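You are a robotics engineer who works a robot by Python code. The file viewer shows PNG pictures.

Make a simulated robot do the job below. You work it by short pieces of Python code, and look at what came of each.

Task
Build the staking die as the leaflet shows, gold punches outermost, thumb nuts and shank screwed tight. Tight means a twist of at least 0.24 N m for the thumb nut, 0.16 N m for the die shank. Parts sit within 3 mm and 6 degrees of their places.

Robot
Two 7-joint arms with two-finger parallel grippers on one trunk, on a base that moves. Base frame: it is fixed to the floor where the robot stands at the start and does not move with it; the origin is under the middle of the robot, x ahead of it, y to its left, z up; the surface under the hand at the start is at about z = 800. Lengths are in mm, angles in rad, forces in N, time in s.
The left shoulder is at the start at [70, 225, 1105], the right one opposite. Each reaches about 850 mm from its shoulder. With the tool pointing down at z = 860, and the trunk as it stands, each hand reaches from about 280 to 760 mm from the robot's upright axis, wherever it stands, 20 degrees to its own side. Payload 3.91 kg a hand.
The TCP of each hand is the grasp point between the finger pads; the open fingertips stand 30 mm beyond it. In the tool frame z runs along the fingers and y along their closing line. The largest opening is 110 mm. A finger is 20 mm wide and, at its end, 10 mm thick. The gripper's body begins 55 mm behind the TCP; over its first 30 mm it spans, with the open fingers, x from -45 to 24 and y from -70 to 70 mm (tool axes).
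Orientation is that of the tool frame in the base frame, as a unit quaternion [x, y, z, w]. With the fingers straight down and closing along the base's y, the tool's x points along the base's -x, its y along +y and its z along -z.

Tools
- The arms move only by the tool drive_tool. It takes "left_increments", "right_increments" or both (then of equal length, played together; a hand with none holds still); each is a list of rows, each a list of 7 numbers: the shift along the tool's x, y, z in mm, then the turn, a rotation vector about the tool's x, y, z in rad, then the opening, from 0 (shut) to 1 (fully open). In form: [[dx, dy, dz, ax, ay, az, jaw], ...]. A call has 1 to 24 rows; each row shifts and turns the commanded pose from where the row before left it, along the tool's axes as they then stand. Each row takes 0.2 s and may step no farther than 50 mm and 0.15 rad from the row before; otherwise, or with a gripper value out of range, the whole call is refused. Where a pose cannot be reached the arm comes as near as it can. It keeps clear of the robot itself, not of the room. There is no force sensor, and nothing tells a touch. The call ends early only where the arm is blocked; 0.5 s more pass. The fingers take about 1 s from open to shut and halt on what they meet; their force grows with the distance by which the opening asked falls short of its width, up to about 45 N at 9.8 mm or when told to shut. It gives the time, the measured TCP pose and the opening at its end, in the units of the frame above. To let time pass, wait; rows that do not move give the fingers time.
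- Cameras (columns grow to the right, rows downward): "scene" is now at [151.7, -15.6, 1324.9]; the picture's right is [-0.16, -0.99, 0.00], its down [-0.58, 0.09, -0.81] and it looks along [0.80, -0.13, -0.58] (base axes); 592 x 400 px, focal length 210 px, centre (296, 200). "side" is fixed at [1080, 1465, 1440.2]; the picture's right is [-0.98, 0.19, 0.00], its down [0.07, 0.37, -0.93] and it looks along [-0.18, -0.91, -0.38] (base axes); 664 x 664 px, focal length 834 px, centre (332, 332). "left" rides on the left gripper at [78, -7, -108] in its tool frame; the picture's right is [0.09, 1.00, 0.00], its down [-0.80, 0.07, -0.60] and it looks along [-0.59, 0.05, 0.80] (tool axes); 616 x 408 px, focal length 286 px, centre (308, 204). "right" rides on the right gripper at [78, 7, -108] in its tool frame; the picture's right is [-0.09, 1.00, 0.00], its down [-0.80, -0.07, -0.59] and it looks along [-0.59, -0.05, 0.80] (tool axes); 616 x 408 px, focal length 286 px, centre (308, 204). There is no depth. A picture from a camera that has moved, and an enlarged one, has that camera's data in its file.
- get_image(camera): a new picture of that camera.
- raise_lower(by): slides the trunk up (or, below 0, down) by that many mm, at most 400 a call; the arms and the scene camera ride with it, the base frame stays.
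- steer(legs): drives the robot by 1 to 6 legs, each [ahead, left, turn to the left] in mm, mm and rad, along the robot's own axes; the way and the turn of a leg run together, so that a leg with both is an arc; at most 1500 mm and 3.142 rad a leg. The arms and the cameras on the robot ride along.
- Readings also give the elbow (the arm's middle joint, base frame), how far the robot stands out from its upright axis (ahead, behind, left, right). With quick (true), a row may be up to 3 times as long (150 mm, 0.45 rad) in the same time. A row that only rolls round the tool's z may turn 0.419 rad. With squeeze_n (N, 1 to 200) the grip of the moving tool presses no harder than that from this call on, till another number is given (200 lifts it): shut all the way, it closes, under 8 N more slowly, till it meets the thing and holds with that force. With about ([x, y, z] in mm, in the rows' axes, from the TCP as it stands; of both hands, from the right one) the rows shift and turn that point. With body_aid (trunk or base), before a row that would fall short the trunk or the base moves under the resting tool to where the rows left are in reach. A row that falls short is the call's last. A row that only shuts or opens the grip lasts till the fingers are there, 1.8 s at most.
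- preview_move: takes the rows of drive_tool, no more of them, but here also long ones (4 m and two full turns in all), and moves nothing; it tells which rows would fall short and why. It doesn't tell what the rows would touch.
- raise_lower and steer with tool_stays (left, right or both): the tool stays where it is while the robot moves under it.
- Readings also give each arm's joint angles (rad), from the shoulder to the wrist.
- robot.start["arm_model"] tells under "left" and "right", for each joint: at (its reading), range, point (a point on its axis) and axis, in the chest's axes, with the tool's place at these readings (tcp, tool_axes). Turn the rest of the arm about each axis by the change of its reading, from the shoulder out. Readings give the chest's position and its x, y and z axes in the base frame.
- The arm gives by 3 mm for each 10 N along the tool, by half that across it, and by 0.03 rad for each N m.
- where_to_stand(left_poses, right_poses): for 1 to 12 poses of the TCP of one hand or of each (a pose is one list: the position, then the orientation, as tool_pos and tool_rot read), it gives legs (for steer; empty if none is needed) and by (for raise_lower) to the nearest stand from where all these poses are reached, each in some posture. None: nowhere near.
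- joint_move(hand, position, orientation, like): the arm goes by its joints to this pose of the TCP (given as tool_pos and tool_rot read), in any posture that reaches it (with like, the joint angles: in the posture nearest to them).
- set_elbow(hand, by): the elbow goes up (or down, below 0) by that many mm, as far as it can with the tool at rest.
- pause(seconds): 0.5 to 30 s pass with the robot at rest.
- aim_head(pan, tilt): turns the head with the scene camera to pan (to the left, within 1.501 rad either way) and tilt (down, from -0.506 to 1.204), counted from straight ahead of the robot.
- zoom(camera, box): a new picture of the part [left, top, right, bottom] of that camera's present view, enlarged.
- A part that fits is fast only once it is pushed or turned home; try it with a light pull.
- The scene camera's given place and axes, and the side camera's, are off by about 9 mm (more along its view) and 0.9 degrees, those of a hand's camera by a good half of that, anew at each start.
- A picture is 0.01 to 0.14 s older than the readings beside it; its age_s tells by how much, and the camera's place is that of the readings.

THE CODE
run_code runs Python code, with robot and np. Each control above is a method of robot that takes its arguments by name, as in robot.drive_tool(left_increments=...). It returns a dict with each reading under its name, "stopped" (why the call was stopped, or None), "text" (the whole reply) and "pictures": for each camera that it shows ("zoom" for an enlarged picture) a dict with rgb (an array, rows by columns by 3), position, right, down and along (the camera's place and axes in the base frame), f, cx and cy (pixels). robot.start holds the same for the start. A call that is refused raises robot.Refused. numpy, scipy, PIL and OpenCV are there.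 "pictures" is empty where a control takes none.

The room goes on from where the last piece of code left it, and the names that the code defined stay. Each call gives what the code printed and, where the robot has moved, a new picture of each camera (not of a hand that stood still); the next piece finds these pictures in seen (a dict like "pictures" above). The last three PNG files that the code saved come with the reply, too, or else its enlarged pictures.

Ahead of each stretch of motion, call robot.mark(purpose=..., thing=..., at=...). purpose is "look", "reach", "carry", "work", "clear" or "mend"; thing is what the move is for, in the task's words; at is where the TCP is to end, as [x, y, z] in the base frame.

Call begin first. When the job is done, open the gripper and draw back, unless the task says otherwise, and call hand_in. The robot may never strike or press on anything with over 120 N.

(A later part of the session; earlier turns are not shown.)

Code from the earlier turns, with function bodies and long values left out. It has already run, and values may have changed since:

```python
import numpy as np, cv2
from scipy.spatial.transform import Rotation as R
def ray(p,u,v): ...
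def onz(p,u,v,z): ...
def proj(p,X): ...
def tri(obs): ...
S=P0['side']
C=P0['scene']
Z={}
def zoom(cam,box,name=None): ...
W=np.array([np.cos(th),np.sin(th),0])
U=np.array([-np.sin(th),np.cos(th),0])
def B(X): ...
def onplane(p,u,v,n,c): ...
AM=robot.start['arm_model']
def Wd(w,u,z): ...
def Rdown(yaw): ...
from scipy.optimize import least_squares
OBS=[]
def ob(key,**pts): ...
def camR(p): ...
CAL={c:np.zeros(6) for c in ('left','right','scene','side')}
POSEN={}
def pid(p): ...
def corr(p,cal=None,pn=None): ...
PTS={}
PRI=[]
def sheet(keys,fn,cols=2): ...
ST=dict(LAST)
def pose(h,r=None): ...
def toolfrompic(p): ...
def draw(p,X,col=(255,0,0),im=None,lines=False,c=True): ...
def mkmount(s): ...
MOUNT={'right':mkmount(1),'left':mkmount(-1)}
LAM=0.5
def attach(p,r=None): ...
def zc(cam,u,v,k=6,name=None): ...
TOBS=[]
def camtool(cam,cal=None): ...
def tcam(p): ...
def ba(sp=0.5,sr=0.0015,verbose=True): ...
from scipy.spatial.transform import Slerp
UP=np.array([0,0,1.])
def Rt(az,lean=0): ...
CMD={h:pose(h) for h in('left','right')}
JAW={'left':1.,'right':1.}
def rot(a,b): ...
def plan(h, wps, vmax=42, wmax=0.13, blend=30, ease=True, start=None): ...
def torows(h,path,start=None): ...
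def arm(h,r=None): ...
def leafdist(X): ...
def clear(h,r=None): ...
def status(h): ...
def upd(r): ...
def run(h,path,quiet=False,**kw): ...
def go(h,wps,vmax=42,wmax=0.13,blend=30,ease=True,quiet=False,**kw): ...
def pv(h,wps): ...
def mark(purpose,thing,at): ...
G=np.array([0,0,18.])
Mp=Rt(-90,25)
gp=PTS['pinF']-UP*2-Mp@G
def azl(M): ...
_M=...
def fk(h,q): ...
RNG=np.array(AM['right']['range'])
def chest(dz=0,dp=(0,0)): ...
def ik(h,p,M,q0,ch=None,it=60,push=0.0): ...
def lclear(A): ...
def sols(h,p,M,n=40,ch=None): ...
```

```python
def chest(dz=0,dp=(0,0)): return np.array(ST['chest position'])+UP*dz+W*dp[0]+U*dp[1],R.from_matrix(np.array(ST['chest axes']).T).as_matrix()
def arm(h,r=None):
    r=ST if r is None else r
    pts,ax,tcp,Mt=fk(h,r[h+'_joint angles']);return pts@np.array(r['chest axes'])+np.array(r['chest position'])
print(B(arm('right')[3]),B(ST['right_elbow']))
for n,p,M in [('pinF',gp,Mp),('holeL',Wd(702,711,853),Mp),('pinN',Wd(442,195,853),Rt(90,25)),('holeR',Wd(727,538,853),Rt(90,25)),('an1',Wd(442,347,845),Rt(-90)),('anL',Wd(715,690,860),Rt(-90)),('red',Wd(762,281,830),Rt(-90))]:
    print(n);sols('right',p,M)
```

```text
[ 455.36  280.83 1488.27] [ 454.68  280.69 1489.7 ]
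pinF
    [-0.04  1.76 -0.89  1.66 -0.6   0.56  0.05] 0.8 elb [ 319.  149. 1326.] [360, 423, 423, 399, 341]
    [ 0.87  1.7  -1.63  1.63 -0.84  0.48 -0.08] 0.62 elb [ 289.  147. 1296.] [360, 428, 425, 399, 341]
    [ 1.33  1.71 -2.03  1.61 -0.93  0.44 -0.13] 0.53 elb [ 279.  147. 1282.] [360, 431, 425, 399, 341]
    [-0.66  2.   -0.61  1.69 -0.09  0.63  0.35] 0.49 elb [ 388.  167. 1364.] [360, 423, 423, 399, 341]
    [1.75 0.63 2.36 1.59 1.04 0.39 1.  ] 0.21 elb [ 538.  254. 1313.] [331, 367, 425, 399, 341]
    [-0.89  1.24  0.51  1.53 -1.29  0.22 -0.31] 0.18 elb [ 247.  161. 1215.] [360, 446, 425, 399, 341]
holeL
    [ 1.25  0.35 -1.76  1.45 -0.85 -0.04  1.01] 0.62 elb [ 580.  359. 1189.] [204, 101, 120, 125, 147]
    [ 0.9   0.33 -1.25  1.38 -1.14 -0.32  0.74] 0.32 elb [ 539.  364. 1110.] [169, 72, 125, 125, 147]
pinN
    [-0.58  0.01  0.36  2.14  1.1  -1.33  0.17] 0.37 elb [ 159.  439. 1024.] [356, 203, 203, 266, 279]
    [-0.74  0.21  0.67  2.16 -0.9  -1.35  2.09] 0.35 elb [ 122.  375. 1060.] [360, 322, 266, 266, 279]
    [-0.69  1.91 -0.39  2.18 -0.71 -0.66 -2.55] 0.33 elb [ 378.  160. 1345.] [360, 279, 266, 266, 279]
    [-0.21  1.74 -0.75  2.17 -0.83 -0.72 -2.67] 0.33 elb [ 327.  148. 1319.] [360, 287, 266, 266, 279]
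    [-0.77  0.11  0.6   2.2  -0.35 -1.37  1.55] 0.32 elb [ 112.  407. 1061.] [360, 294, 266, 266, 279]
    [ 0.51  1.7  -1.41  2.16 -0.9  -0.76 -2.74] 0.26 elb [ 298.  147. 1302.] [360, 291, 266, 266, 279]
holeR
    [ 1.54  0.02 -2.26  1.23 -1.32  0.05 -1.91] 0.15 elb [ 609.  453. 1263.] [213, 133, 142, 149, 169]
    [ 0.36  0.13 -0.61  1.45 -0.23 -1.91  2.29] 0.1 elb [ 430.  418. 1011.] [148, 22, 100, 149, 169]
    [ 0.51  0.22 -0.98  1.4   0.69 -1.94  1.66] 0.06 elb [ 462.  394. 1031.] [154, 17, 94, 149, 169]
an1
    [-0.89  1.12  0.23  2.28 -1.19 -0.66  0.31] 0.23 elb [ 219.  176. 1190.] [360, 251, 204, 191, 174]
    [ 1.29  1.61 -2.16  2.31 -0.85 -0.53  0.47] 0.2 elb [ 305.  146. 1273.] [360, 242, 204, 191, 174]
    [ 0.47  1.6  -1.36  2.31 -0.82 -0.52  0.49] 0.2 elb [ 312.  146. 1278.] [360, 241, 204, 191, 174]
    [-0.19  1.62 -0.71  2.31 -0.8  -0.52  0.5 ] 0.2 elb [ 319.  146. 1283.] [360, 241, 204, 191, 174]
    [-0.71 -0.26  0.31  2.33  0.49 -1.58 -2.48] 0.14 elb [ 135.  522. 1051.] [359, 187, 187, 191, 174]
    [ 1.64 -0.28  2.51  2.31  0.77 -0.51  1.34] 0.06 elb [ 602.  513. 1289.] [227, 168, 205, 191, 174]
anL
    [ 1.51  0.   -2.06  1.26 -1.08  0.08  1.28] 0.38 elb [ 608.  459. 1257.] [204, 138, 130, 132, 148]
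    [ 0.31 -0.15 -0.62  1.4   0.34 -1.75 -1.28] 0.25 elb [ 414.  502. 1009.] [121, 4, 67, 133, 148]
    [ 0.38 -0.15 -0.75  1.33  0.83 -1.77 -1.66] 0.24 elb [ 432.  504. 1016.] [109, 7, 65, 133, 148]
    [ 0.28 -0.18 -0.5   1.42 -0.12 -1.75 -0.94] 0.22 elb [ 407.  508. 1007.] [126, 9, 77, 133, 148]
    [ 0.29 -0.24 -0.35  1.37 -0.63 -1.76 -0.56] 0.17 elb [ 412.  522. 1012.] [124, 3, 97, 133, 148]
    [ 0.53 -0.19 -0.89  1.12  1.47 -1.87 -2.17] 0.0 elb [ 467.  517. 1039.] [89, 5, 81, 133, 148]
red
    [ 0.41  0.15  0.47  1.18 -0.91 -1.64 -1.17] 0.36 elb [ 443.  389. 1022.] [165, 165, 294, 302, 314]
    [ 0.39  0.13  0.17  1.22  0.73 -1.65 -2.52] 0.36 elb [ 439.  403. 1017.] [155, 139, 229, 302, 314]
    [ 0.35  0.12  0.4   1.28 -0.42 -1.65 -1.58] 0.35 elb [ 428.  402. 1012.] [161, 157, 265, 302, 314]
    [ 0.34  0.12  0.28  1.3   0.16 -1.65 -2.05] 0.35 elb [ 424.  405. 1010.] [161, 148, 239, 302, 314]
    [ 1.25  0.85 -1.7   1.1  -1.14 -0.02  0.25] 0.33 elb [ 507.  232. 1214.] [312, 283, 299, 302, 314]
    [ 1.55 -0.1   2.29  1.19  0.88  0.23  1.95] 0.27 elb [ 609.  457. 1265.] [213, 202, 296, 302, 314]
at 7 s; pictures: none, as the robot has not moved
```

```python
so=gp+UP*70
pv('right',[(Wd(680,330,1090),Rt(-130,10)),(Wd(590,200,990),Rt(-100,20)),(so,Mp),(gp,Mp)])
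qg,e,A=ik('right',so,Mp,[1.2,1.6,-1.9,1.65,-0.95,0.45,-0.1]);print(qg,e)
q0=np.array(ST['right_joint angles']);c,Cm=chest()
for k in np.linspace(0,1,9):
    pts,ax,t,Mt=fk('right',q0+(qg-q0)*k);A=pts@Cm.T+c;t=Cm@t+c
    print(B(t).round(),azl(Cm@Mt),B(A[3]).round(),lclear(np.vstack([A[1],A[3],A[4],A[5],A[6],t])))
```

```text
every row is in reach
[ 1.3   1.84 -1.77  1.73 -1.17  0.43 -0.15] 3.4176596033227115e-06
[ 649.  505. 1235.] [179.15, -0.04, -0.06] [ 455.  281. 1488.] [360, 417, 368, 314, 185]
[ 662.  492. 1202.] [-164.59, -1.21, 9.82] [ 465.  245. 1443.] [360, 394, 343, 290, 162]
[ 671.  470. 1164.] [-149.63, 3.7, 18.18] [ 462.  214. 1397.] [360, 371, 320, 267, 143]
[ 674.  439. 1122.] [-135.39, 13.02, 22.53] [ 445.  188. 1354.] [360, 351, 302, 250, 135]
[ 666.  400. 1076.] [-122.86, 22.71, 22.08] [ 416.  168. 1319.] [360, 340, 295, 247, 146]
[ 646.  353. 1028.] [-113.03, 29.08, 17.74] [ 377.  154. 1293.] [360, 344, 306, 262, 181]
[610. 300. 983.] [-105.39, 31.26, 11.35] [ 333.  147. 1281.] [360, 363, 334, 296, 229]
[558. 241. 946.] [-98.28, 29.69, 4.82] [ 288.  147. 1282.] [360, 398, 377, 347, 281]
[490. 180. 923.] [-90.0, 25.0, -0.0] [ 244.  153. 1297.] [360, 443, 431, 403, 340]
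at 7 s; pictures: scene, side
```

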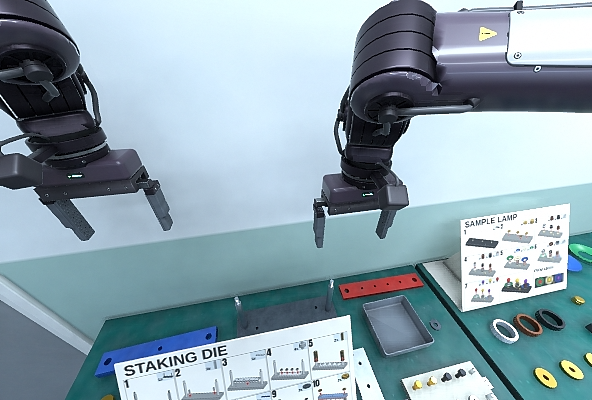

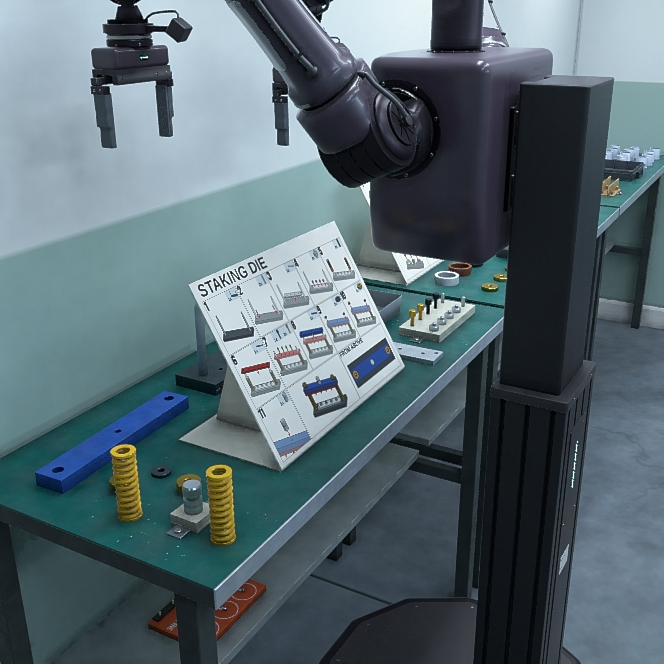

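```python
Sc=dict(seen['scene']);Sc['cam']='scene';Sd=dict(S);Sd['cam']='side';C0=dict(C);C0['cam']='scene'
print(B(onz(corr(Sc),462,311,800)),B(onz(corr(C0),389,258,800)),B(tri([(corr(Sc),461,219),(corr(C0),422,157),(corr(Sd),353,170)])[0]))
print('own leaflet',B(tri([(corr(Sc),350,316),(corr(C0),253,150),(corr(Sd),335,221)])[0]),B(tri([(corr(Sc),113,364),(corr(C0),171,130),(corr(Sd),188,283)])[0]),B(onz(corr(C0),234,242,800)))
for uv in ((363,304),(404,295),(433,341),(386,356)): print('tray',B(onz(corr(Sc),*uv,835)))
```

```text
[633.36  66.65 800.  ] [625.71  66.62 800.  ] [ 778.22   72.4  1067.02]
own leaflet [ 578.64  515.04 1065.63] [ 583.95  935.23 1063.9 ] [434.02 516.74 800.  ]
tray [701.58 384.36 835.  ]
tray [703.08 239.46 835.  ]
tray [567.24 241.23 835.  ]
tray [560.56 386.89 835.  ]
at 7 s; pictures: none, as the robot has not moved
```

```python
def leafdist(X):
    w_,u_,z_=B(X);a=np.array([433,800.]);b=np.array([583,1066.]);p=np.array([w_,z_])
    k=np.clip((p-a)@(b-a)/((b-a)@(b-a)),0,1);d=np.linalg.norm(p-a-k*(b-a));du=max(515-u_,u_-938,0)
    return np.hypot(d,du)
mark('reach','dowel pin',gp)
go('right',[(Wd(680,330,1090),Rt(-130,10),0.6),(Wd(585,200,985),Rt(-100,20),0.3)],blend=50)
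```

```text
right t 10.4 pos [583.7, 197.7, 985.0] azl [-100.07, 20.28, -0.3] err [-1.3, -2.3, 0.0] [3.9, -5.9, -1.2] w 33.0 q [1.937, 1.724, -2.028, 1.728, -1.419, 0.278, 0.18] elb [281.0, 149.0, 1265.0] leaf [358, 425, 395, 367, 320] stop None
at 10 s; pictures: scene, right, side
```

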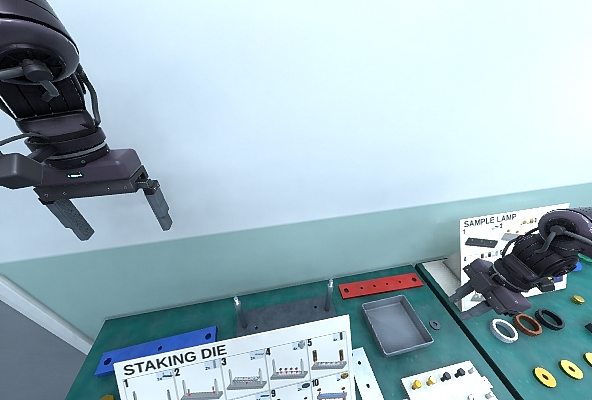

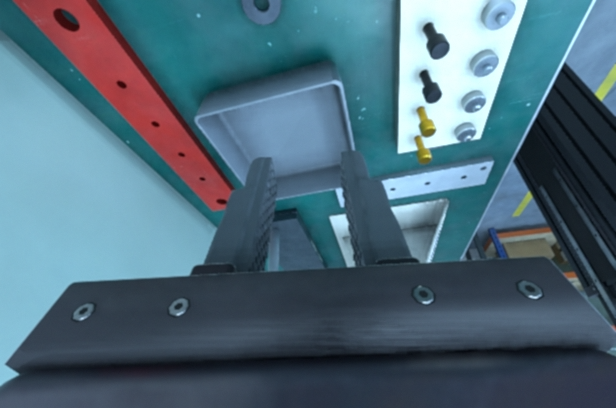

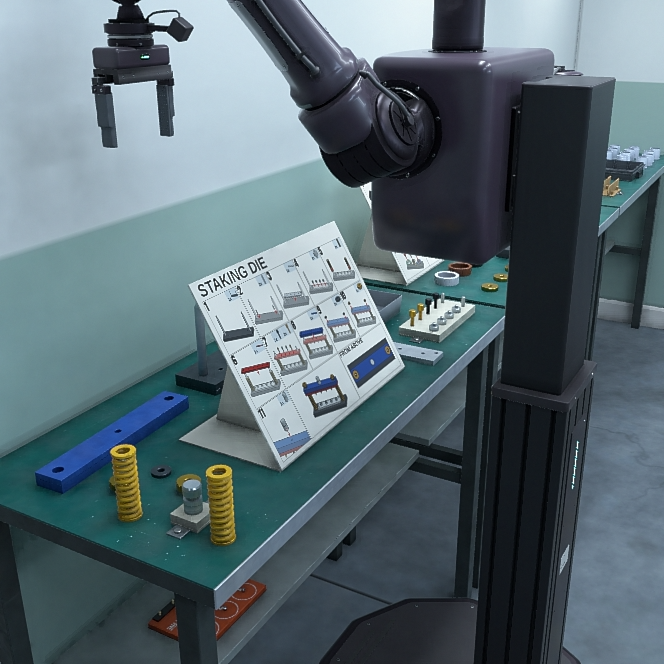

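```python
def gam(im,g=0.7): return np.clip(255*(np.array(im)/255.)**g,0,255).astype(np.uint8)
def mk(key,names=None,g=1.0):
    p=Z[key];im=gam(p['rgb'],g).copy();q=corr(p);out={}
    for n,X in PTS.items():
        if names is not None and n not in names: continue
        if (X-q['position'])@q['along']<20: continue
        a=proj(q,X)
        if 0<a[0]<im.shape[1] and 0<a[1]<im.shape[0]: out[n]=np.round(a,1).tolist()
    print(key,out);return im
zc('right',465,50,4,'r3a');zc('right',450,155,4,'r3b');zc('right',110,55,3.5,'r3c');zc('right',305,160,5,'r3d')
zc('right',200,170,4,'r3e');zc('right',262,30,6,'r3f')
sheet([mk('r3a'),mk('r3b')],'t1.png');sheet([mk('r3c'),mk('r3d')],'t2.png');sheet([mk('r3e'),mk('r3f')],'t3.png')
print(B(Z['r3a']['tl'][0]-Z['r3a']['tool'][0])*2, rot(Z['r3a']['tool'][1],Z['r3a']['tl'][1])*2000)
```

```text
r3a {'an4': [471.0, 61.0], 'an3': [410.4, 270.0], 'pu4': [214.8, 191.6], 'pu3': [188.4, 378.7]}
r3b {'an2': [424.1, 7.0], 'pu2': [228.1, 106.0], 'pu1': [212.8, 218.6], 'rackFL': [105.2, 190.9]}
r3c {'redR': [158.3, 67.4], 'red1': [346.9, 288.6]}
r3d {}
r3e {'redL': [396.8, 330.7], 'red4': [319.3, 240.7], 'redFL': [361.0, 367.0]}
r3f {'wash1': [309.1, 5.3]}
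[1.1  0.64 1.45] [-1.97 -0.35 -1.09]
at 10 s; pictures: t1.png, t2.png, t3.png
```

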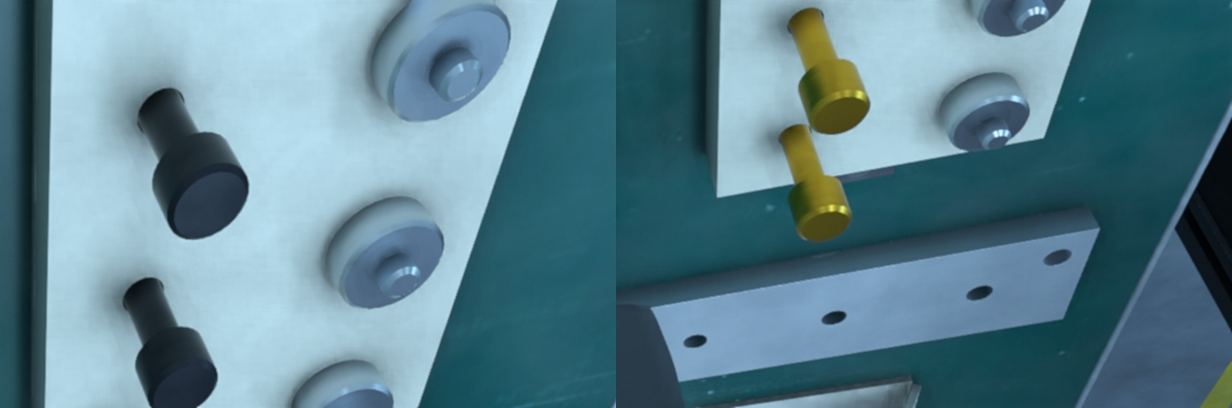

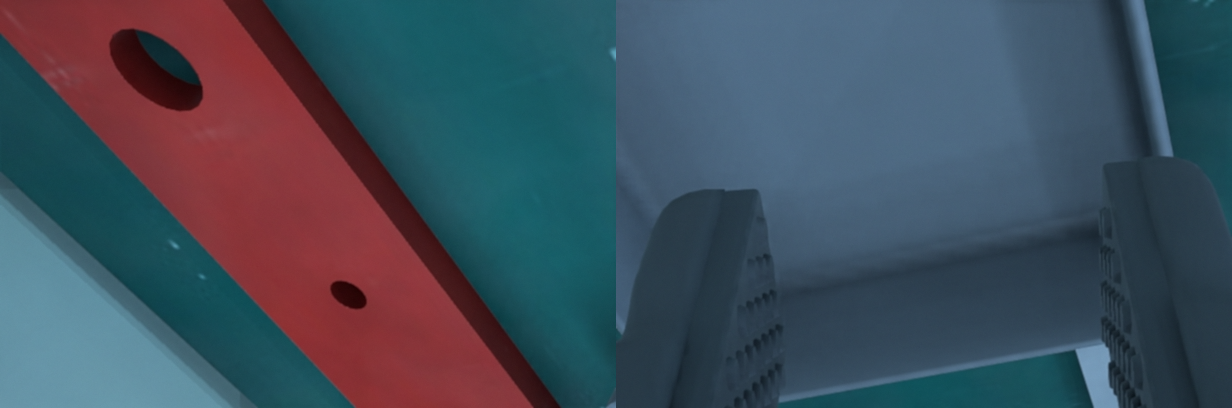

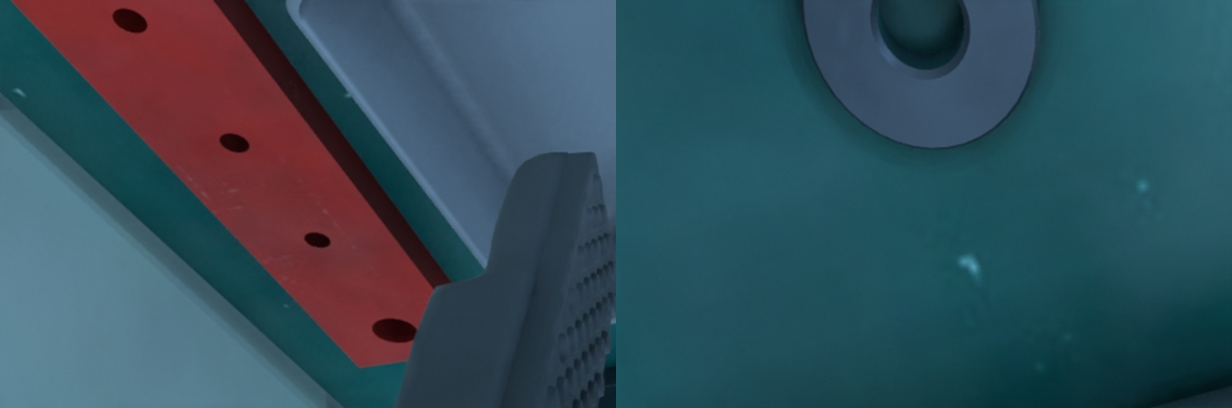

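```python
ob('r3a',an4=(462,80,2),an3=(403,286,2),pu4=(208,203,2),pu3=(185,388,2))
ob('r3b',an2=(415,20,2),an1=(379,141,2),pu2=(221,114),pu1=(206,226),rackFL=(102,197),rackNL=(428,138),dN=(441,257),dp1=(363.5,293),dp2=(218,317.5),dp3=(79,341.5),dpNR=(483,229),dpNL=(447,318))
ob('r3c',redR=(156,70.5,1.5),red1=(349,295))
ob('r3e',red2=(129.5,20.5),red3=(234.5,143),red4=(317,240),redL=(395,330.5),redFL=(360,367))
ob('r3f',wash1=(304,28,3))
ob('d1',dN=(369.5,519),dp1=(289,521),dp2=(151,493),dpNR=(413,513),dpNL=(353,568))
TOBS+=[('r3d',np.array([9.7,-16.9,29.7]),142,189,4.),('r3d',np.array([9.7,16.9,29.7]),487,163,4.)]
ba(sp=0.6)
def sync(h,k=0.6):
    t,M=pose(h);c,Mc=CMD[h];CMD[h]=(c+k*(t-c),Mc@R.from_rotvec(k*rot(Mc,M)).as_matrix())
sync('right',0.8)
gp=PTS['pinF']-UP*2-Mp@G
go('right',[(gp+UP*85+W*25,Rt(-92,24)),(gp+UP*45,Mp)],blend=25)
```

```text
cost 21.1 n 106
left [-1.31, 1.14, 9.36] [2.7, 1.2, -0.4] sd [0.49, 0.48, 0.54] [2.9, 2.6, 1.9]
right [-0.56, -1.92, 9.59] [3.7, 5.5, -6.4] sd [0.4, 0.39, 0.51] [2.3, 2.1, 1.9]
scene [-0.67, 4.56, 12.49] [-0.5, 9.1, 17.1] sd [2.67, 2.85, 2.24] [4.3, 3.8, 3.3]
side [-4.04, -0.22, -5.32] [6.8, 9.4, 10.6] sd [4.6, 6.58, 3.31] [4.1, 2.7, 3.2]
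holeR [727.81, 531.76, 820.96] [0.86, 0.82, 1.37]
topR [714.77, 497.85, 976.01] [0.65, 0.59, 0.99]
cFR [759.39, 473.57, 820.51] [0.83, 0.82, 1.29]
holeL [702.75, 719.87, 820.74] [0.87, 0.95, 1.15]
topL [715.95, 753.89, 975.96] [0.68, 0.74, 0.93]
cFL [760.8, 777.4, 820.48] [0.94, 1.05, 1.28]
k2 [683.29, 805.66, 798.88] [1.07, 1.11, 2.02]
blueFR [733.48, 839.16, 820.19] [0.99, 1.08, 1.53]
redL [766.94, 410.16, 811.21] [0.84, 0.76, 1.26]
red4 [765.16, 354.18, 811.34] [0.85, 0.75, 1.28]
red3 [763.49, 306.24, 811.41] [0.89, 0.73, 1.23]
red2 [762.02, 258.23, 811.28] [0.9, 0.72, 1.22]
redFL [792.46, 429.25, 811.27] [0.86, 0.8, 1.32]
cNL [671.0, 777.58, 820.52] [0.95, 0.99, 1.31]
pinF [490.69, 189.01, 838.61] [0.81, 0.89, 1.17]
pinN [442.77, 189.03, 838.47] [0.82, 0.85, 1.16]
rackFR [511.75, 168.91, 816.64] [0.89, 0.97, 1.72]
rackNR [421.56, 168.77, 816.15] [0.97, 1.3, 1.29]
wash1 [612.59, 184.59, 805.26] [0.82, 0.67, 1.27]
redR [758.32, 154.15, 811.85] [1.03, 0.8, 1.44]
red1 [760.3, 210.35, 811.47] [1.03, 0.73, 1.35]
an4 [442.75, 228.75, 832.04] [0.76, 0.79, 1.02]
an3 [442.8, 269.36, 832.46] [0.78, 0.85, 0.98]
an2 [443.37, 308.43, 832.29] [0.82, 0.9, 0.95]
pu4 [490.71, 228.95, 850.05] [0.74, 0.71, 0.99]
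pu3 [490.83, 268.69, 850.31] [0.76, 0.75, 0.94]
pu2 [491.54, 308.65, 850.22] [0.77, 0.74, 0.89]
pu1 [491.68, 348.94, 850.31] [0.8, 0.77, 0.88]
rackFL [512.11, 368.57, 816.8] [0.82, 0.79, 0.92]
rackNL [422.46, 368.89, 816.93] [0.86, 1.03, 0.95]
an1 [443.49, 348.86, 832.15] [0.87, 1.06, 0.94]
dN [400.25, 438.74, 808.57] [0.96, 1.23, 1.0]
dp1 [421.94, 452.4, 808.58] [0.97, 1.19, 0.99]
dp2 [469.97, 452.89, 808.71] [0.94, 1.05, 0.96]
dpNR [390.21, 427.38, 808.41] [0.95, 1.23, 1.01]
dpNL [389.71, 476.64, 808.42] [1.02, 1.35, 1.04]
finger [[0.2, -2.7], [1.0, 2.3], [-0.0, -0.2], [-1.0, 1.5], [0.1, -1.2], [1.1, 1.3], [-1.1, -0.7], [-1.4, 1.6], [3.0, -1.1], [-3.9, -0.1]]
right t 12.5 pos [490.5, 183.3, 897.6] azl [-89.74, 24.89, 0.32] err [-0.2, 1.9, -0.3] [-1.9, 5.6, 4.5] w 33.0 q [1.515, 1.819, -2.007, 1.695, -1.155, 0.382, -0.168] elb [247.0, 152.0, 1281.0] leaf [359, 433, 421, 394, 332] stop None
at 13 s; pictures: scene, right, side
```

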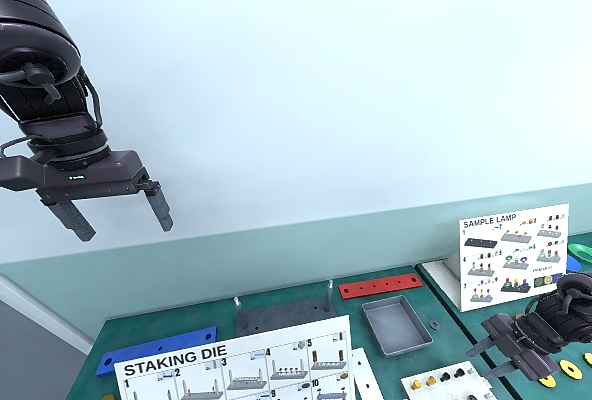

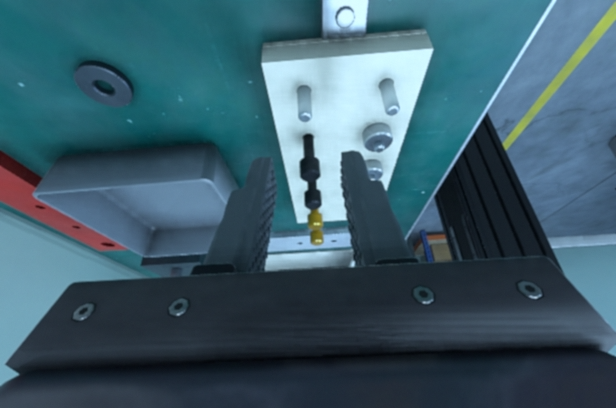

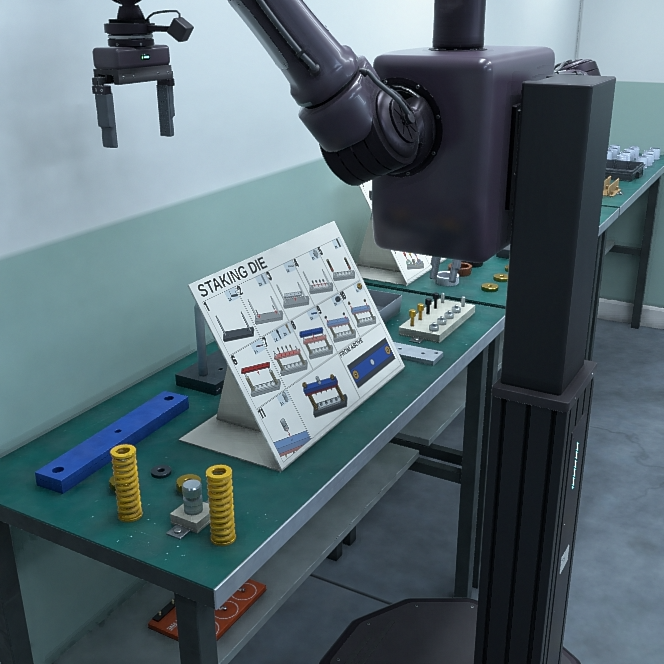

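```python
zc('right',345,85,4,'r4a');zc('right',335,195,4,'r4b');zc('right',104,84,6,'r4c');zc('right',70,222,5,'r4d');zc('right',345,40,3.2,'r4e');zc('side',440,290,6,'d2')
sheet([mk('r4a'),mk('r4b')],'t1.png');sheet([mk('r4c'),mk('r4d')],'t2.png');sheet([mk('r4e'),mk('d2')],'t3.png')
print(B(Z['r4a']['tl'][0]-Z['r4a']['tool'][0])*2, rot(Z['r4a']['tool'][1],Z['r4a']['tl'][1])*2000)
r=robot.get_image(camera='right');print(r['text'],r['pictures']['right']['position'],Z['r4a']['raw'][0])
```

```text
r4a {'pinF': [144.0, 332.2], 'pinN': [495.1, 303.2]}
r4b {'an4': [484.4, 16.4], 'an3': [454.5, 150.3], 'an2': [430.6, 243.1], 'pu4': [206.0, 125.5], 'pu3': [218.7, 243.2], 'pu2': [225.3, 328.3], 'pu1': [232.7, 393.8], 'rackFL': [157.8, 312.7], 'rackNL': [474.8, 292.9], 'an1': [413.5, 316.8], 'dN': [508.1, 357.3], 'dp1': [439.0, 376.6], 'dp2': [301.2, 386.0], 'dpNR': [544.6, 341.4], 'dpNL': [519.9, 395.5]}
r4c {'wash1': [300.9, 227.9]}
r4d {'redL': [492.9, 315.6], 'red4': [333.9, 228.7], 'redFL': [450.6, 346.1], 'red3': [155.0, 130.3]}
r4e {'pinF': [177.3, 373.1], 'pinN': [457.1, 349.9], 'rackFR': [36.8, 196.7], 'rackNR': [587.6, 144.8]}
d2 {'pinF': [348.7, 352.1], 'pinN': [472.7, 373.2], 'rackFR': [314.0, 383.6], 'rackNR': [544.8, 424.1], 'wash1': [49.3, 381.9], 'an4': [431.1, 423.1], 'an3': [387.8, 457.0], 'an2': [343.1, 492.2], 'pu4': [307.2, 354.1], 'pu3': [262.8, 386.1], 'pu2': [214.8, 420.2], 'pu1': [166.3, 455.6], 'rackFL': [84.4, 556.0], 'rackNL': [329.9, 603.1], 'an1': [296.5, 530.1]}
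[ 0.05 -1.3   0.23] [1.81 0.33 0.42]
taken [ 407.9 -269.2  963.2] [ 407.9 -269.2  963.2]
at 13 s; pictures: t1.png, t2.png, t3.png
```

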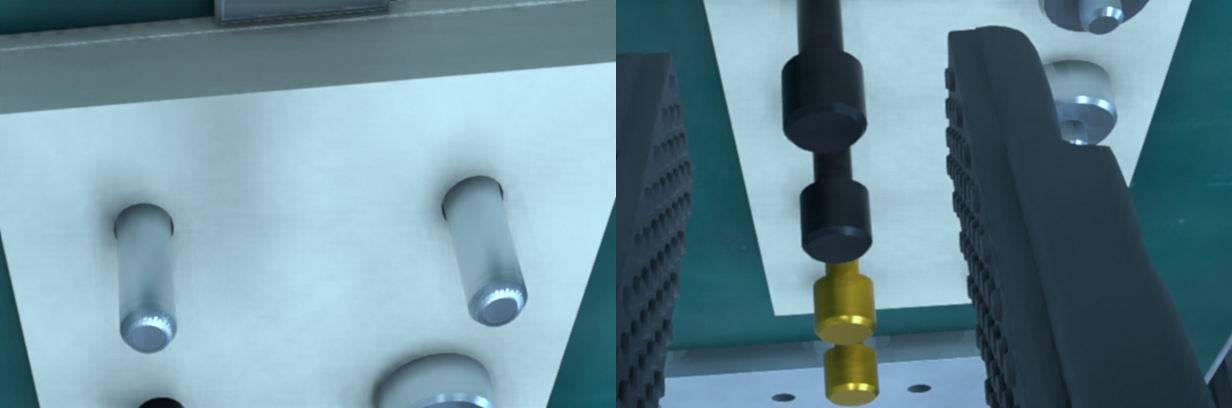

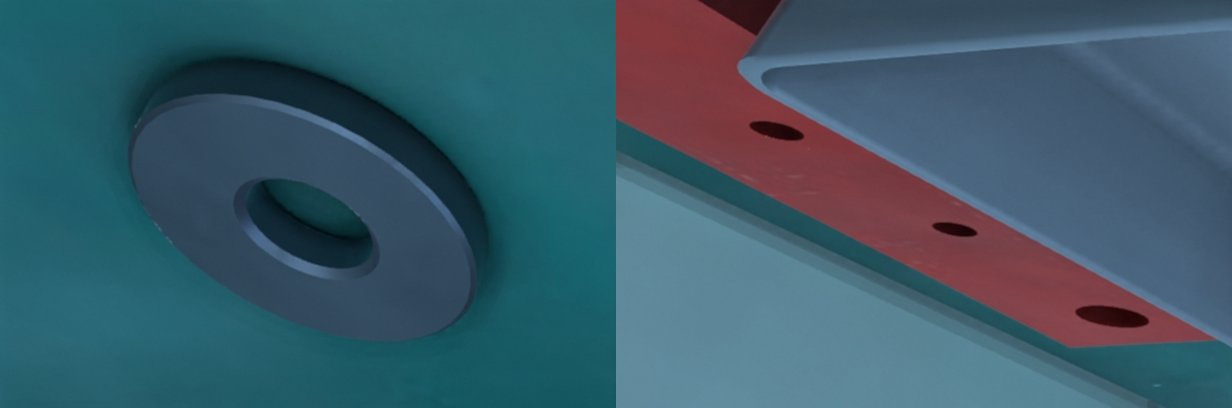

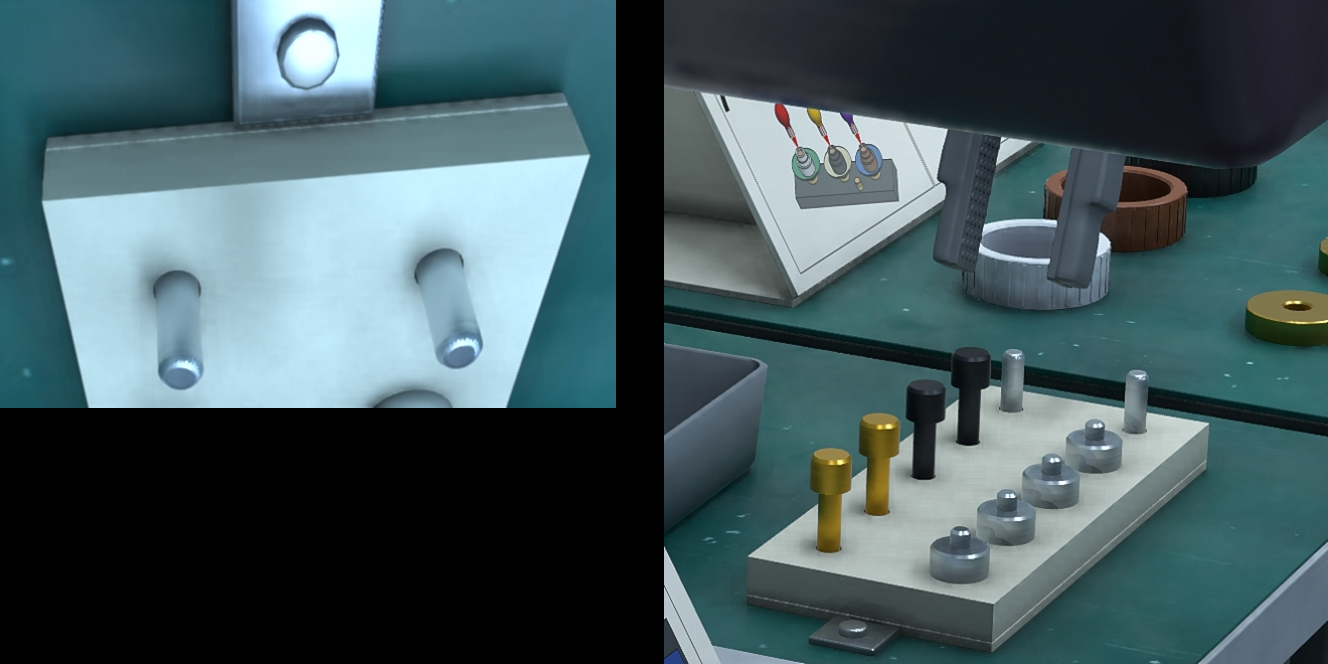

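```python
ob('r4a',pinF=(148.5,335.5),pinN=(498,309))
ob('r4b',an4=(487,24,2),pu4=(209,131),pu3=(221,246),pu2=(229,331),pu1=(235,397),rackFL=(159,315),dp1=(304-0,388) if False else (919-616,388))
OBS[:]=[o for o in OBS if not(o[1]=='r4b' and o[2]=='dp1')]
ob('r4b',dp2=(303,388),dp3=(167,398))
ob('r4c',wash1=(306,228,2))
ob('r4d',red3=(160.5,131),red4=(339,229.5),redL=(496,317),redFL=(453,347))
ob('r4e',rackFR=(42,201),rackNR=(589,154.5))
def relam(l):
    global LAM;LAM=l
    for p in Z.values():
        if 'raw' in p: attach(p)
    POSEN.clear()
for l in (0,0.5,1):
    relam(l);ba(sp=0.5,verbose=False)
    for i,v in POSEN.items():
        if i[0]=='right': print('   ',B(v[:3]),B(v[3:])*1000)
```

```text
cost 27.3 n 124
    [0.33 0.54 0.15] [ 1.09  0.11 -0.91]
    [ 0.04 -0.66 -0.32] [-0.49 -1.22 -0.75]
    [-0.2   0.01  0.27] [0.43 0.26 0.6 ]
    [-0.05  0.16 -0.04] [0.31 0.78 1.01]
cost 26.0 n 124
    [0.32 0.56 0.24] [ 1.21 -0.14 -0.76]
    [ 0.15 -0.25 -0.16] [-0.2  -0.78 -0.22]
    [-0.37 -0.43 -0.01] [-0.19  0.07  0.21]
    [-0.01  0.17 -0.04] [0.17 0.73 0.81]
cost 28.0 n 124
    [0.29 0.54 0.31] [ 1.3  -0.37 -0.61]
    [ 0.22  0.09 -0.01] [ 0.04 -0.34  0.33]
    [-0.64 -0.96 -0.28] [-0.77 -0.2  -0.19]
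    [ 0.03  0.18 -0.04] [0.04 0.67 0.58]
at 13 s; pictures: none, as the robot has not moved
```

```python
relam(0.5);ba(verbose=('pinF','pinN','holeL','holeR','topL','topR'))
def vtool(key):
    q=corr(Z[key]) if isinstance(key,str) else corr(key);ps,Mc=camtool(q['cam']);M=np.stack([q['right'],q['down'],q['along']],1)@Mc.T
    return q['position']-M@ps,M
def vsync(h,key):
    t,M=vtool(key);print('vsync',B(t-CMD[h][0]),B(R.from_matrix(M@CMD[h][1].T).as_rotvec())*1000);CMD[h]=(t,M)
def grip(h,jaw,n=None,**kw):
    if n is not None: kw['squeeze_n']=n
    r=upd(robot.drive_tool(**{h+'_increments':[[0,0,0,0,0,0,jaw]]},**kw));JAW[h]=jaw;status(h);return r
vsync('right','r4a')
gp=PTS['pinF']-UP*2-Mp@G
go('right',[(gp,Mp,0.22)],vmax=20)
zc('right',305,165,4,'r5a');zc('side',440,300,6,'d3');sheet([mk('r5a'),mk('d3',[])],'t1.png')
t,M=CMD['right'];print('pin top in tool',M.T@(PTS['pinF']-t),proj(tcam(Z['r5a']),M.T@(PTS['pinF']-t)))
```

```text
cost 26.0 n 124
left [-1.39, 1.25, 9.35] [3.5, 1.7, -0.3] sd [0.45, 0.46, 0.54] [2.7, 2.3, 1.8]
right [-0.64, -1.82, 9.46] [4.2, 6.0, -5.9] sd [0.35, 0.33, 0.49] [1.9, 1.7, 1.7]
scene [-0.57, 3.76, 12.47] [-1.7, 8.7, 17.1] sd [2.59, 2.65, 2.19] [4.0, 3.7, 3.2]
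side [-3.34, -0.29, -6.04] [6.9, 9.1, 10.2] sd [4.23, 6.1, 2.92] [3.7, 2.5, 2.8]
holeR [727.51, 532.0, 820.91] [0.73, 0.71, 1.2]
topR [714.6, 497.99, 975.95] [0.55, 0.52, 0.85]
holeL [702.36, 720.1, 820.97] [0.76, 0.79, 1.0]
topL [715.7, 754.06, 976.13] [0.6, 0.63, 0.83]
pinF [490.3, 188.98, 838.88] [0.54, 0.52, 0.71]
pinN [442.51, 189.21, 838.93] [0.5, 0.59, 0.7]
vsync [ 0.01  0.98 -0.38] [-2.29  4.11  3.68]
right t 14.1 pos [490.8, 180.9, 855.6] azl [-90.1, 25.09, -0.33] err [0.5, -0.5, 2.4] [1.5, -5.7, -1.8] w 28.7 q [1.457, 1.733, -2.124, 1.623, -0.96, 0.422, -0.148] elb [270.0, 148.0, 1278.0] leaf [359, 427, 419, 393, 335] stop None
r5a {'pinF': [321.0, 281.4], 'rackFR': [122.6, 41.0]}
d3 {}
pin top in tool [-0.85  0.   16.19] [319.02 291.79]
at 14 s; pictures: scene, right, side, t1.png
```

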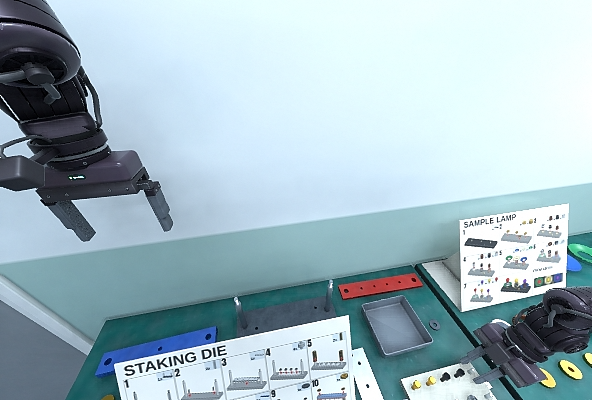

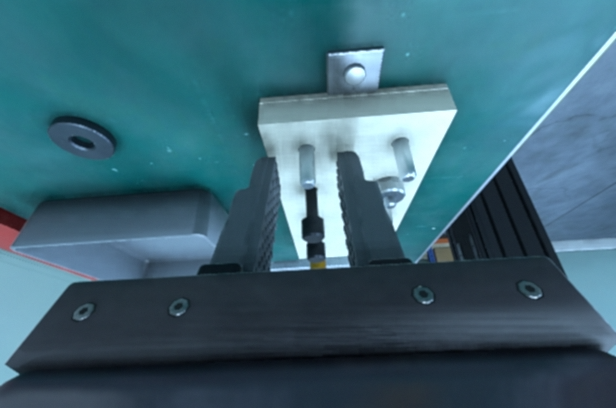

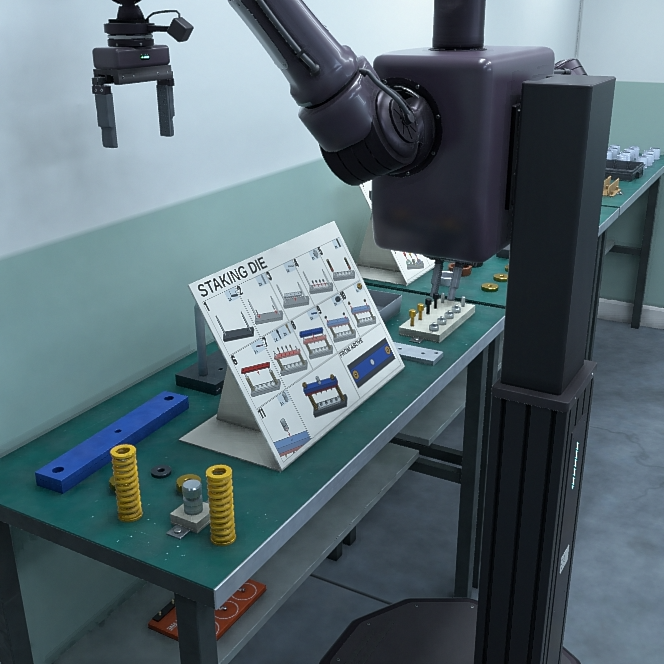

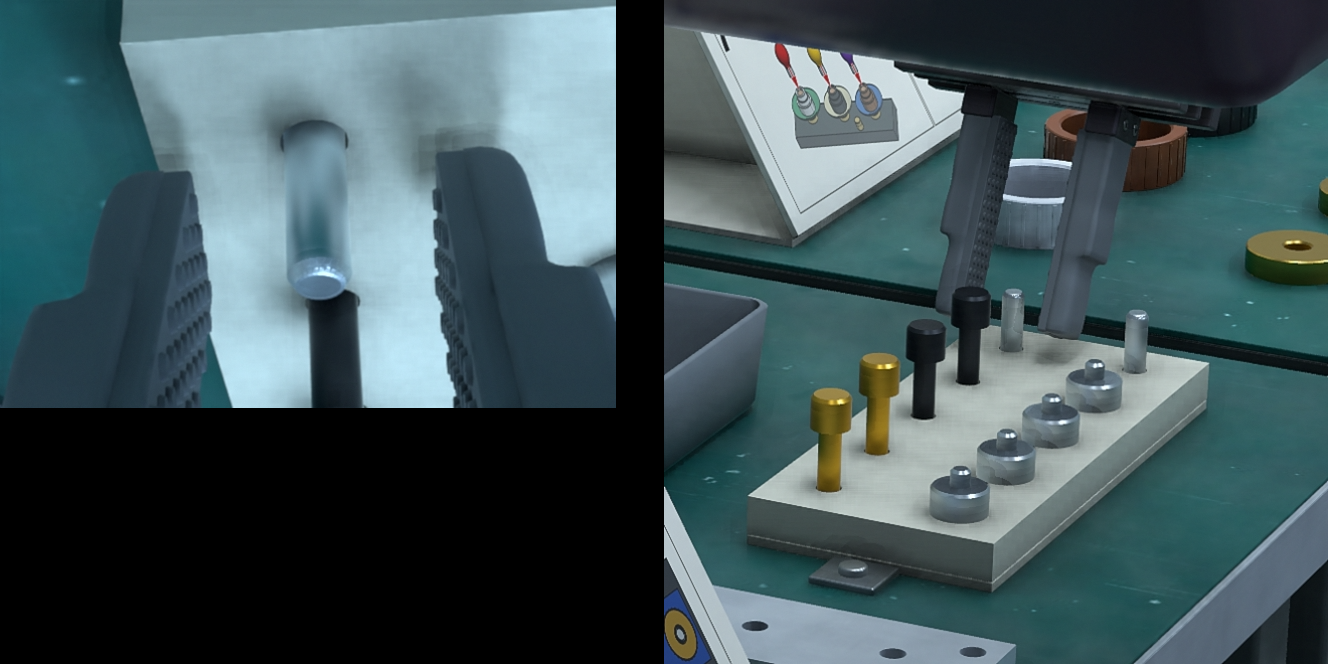

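```python
ob('r5a',pinF=(320,284,1.5),rackFR=(121,43))
grip('right',0,30)
zc('right',305,160,4,'r6a');sheet([mk('r6a')],'t1.png',1)
print(B(Z['r6a']['tl'][0]-CMD['right'][0]))
```

```text
right t 15.3 pos [490.5, 180.9, 855.6] azl [-90.05, 25.08, -0.08] err [0.2, -0.5, 2.4] [1.3, -1.3, -0.8] w 6.6 q [1.456, 1.733, -2.122, 1.623, -0.962, 0.417, -0.145] elb [270.0, 148.0, 1278.0] leaf [359, 427, 419, 393, 335] stop None
r6a {'pinF': [316.7, 295.7], 'rackFR': [117.8, 55.6]}
[-0.25 -0.12  2.37]
at 15 s; pictures: scene, right, side, t1.png
```

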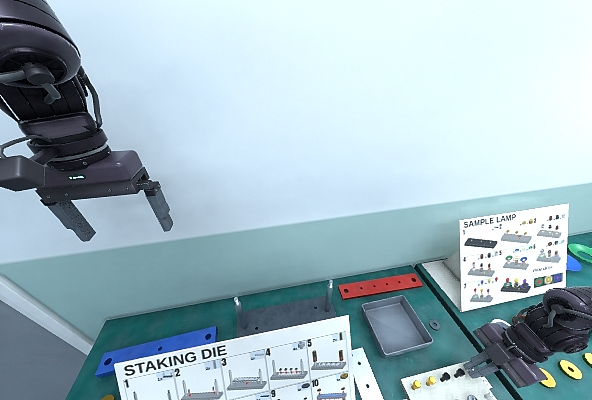

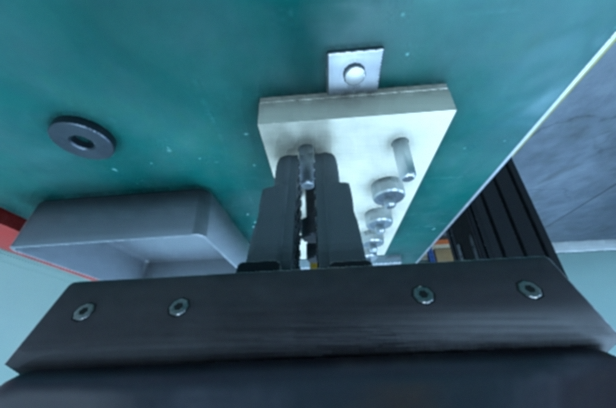

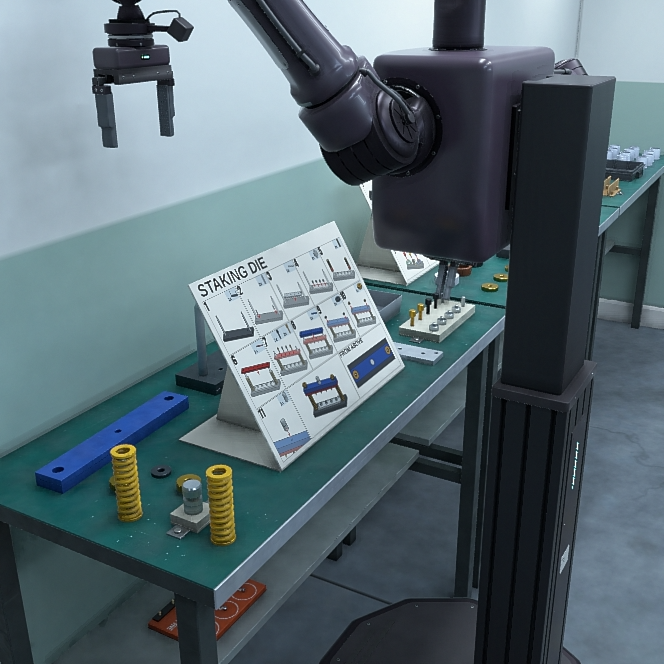

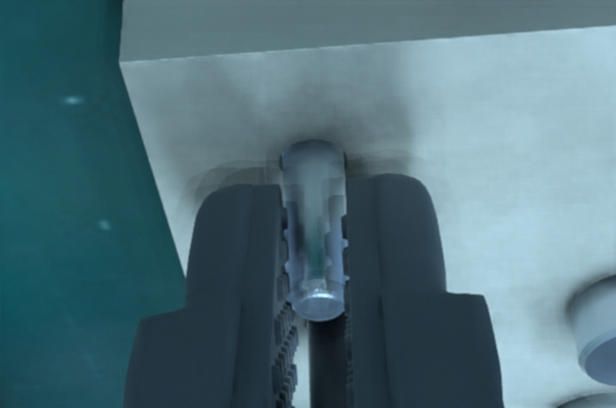

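```python
ob('r6a',pinF=(319,305,2),rackFR=(120,63))
t0,M0=CMD['right']
wps=[(t0+UP*55,Mp),(Wd(600,290,1010),Mp),(Wd(703,450,1065),Mp),(Wd(703,650,1055),Mp),(Wd(702,690,985),Mp)]
r=pv('right',wps+[(Wd(702,712,850),Mp)])
if 'every row' in r['text']:
    mark('carry','dowel pin',Wd(702,712,858))
    p1=plan('right',[(t0+UP*24,M0)],vmax=12,ease=False)
    p2=plan('right',wps,blend=30,start=p1[-1][:2])
    run('right',p1+p2)
```

```text
every row is in reach
right t 20.4 pos [703.5, 689.0, 985.2] azl [-90.05, 25.08, -0.08] err [1.5, -1.0, 0.2] [1.3, -1.3, -0.8] w 6.6 q [1.513, 0.49, -1.682, 1.731, -1.028, 0.07, 1.223] elb [580.0, 320.0, 1267.0] leaf [272, 190, 149, 124, 118] stop None
at 20 s; pictures: scene, right, side
```

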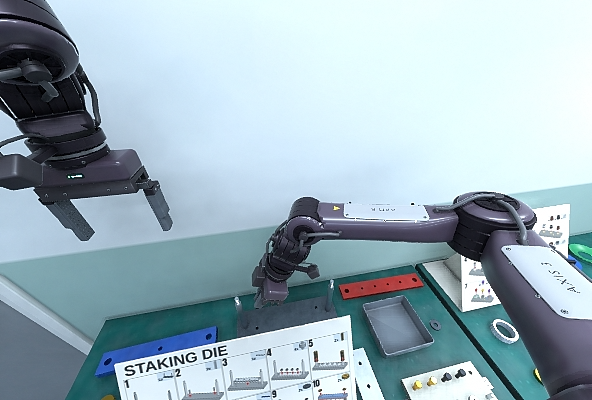

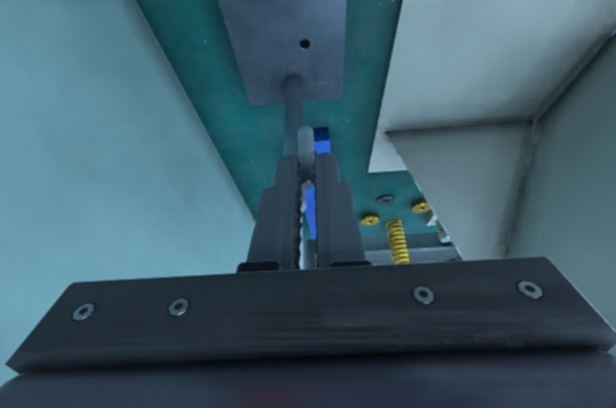

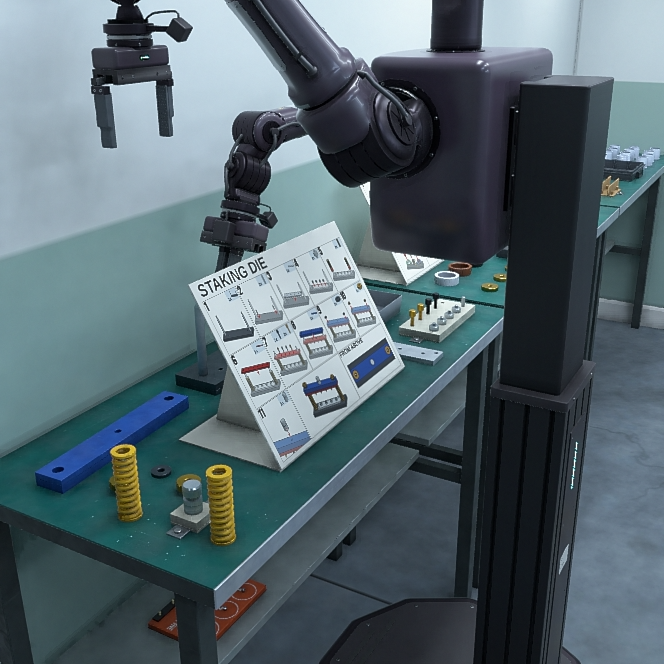

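```python
zc('right',295,65,4,'r7a');zc('right',307,158,5,'r7b');zc('right',395,215,6,'r7c');zc('scene',272,305,6,'s7')
sheet([mk('r7a',g=.7),mk('r7b',g=.7)],'t1.png');sheet([mk('r7c',g=.7),mk('s7',g=.7)],'t2.png')
```

```text
r7a {'holeL': [346.1, 118.5], 'cFL': [131.5, 365.1], 'k2': [440.9, 366.8], 'cNL': [496.0, 335.6]}
r7b {'blueFR': [208.6, 136.1]}
r7c {}
s7 {'holeR': [560.6, 215.1], 'holeL': [204.4, 339.9], 'topL': [79.6, 158.1], 'cFL': [88.4, 245.4]}
at 20 s; pictures: t1.png, t2.png
```

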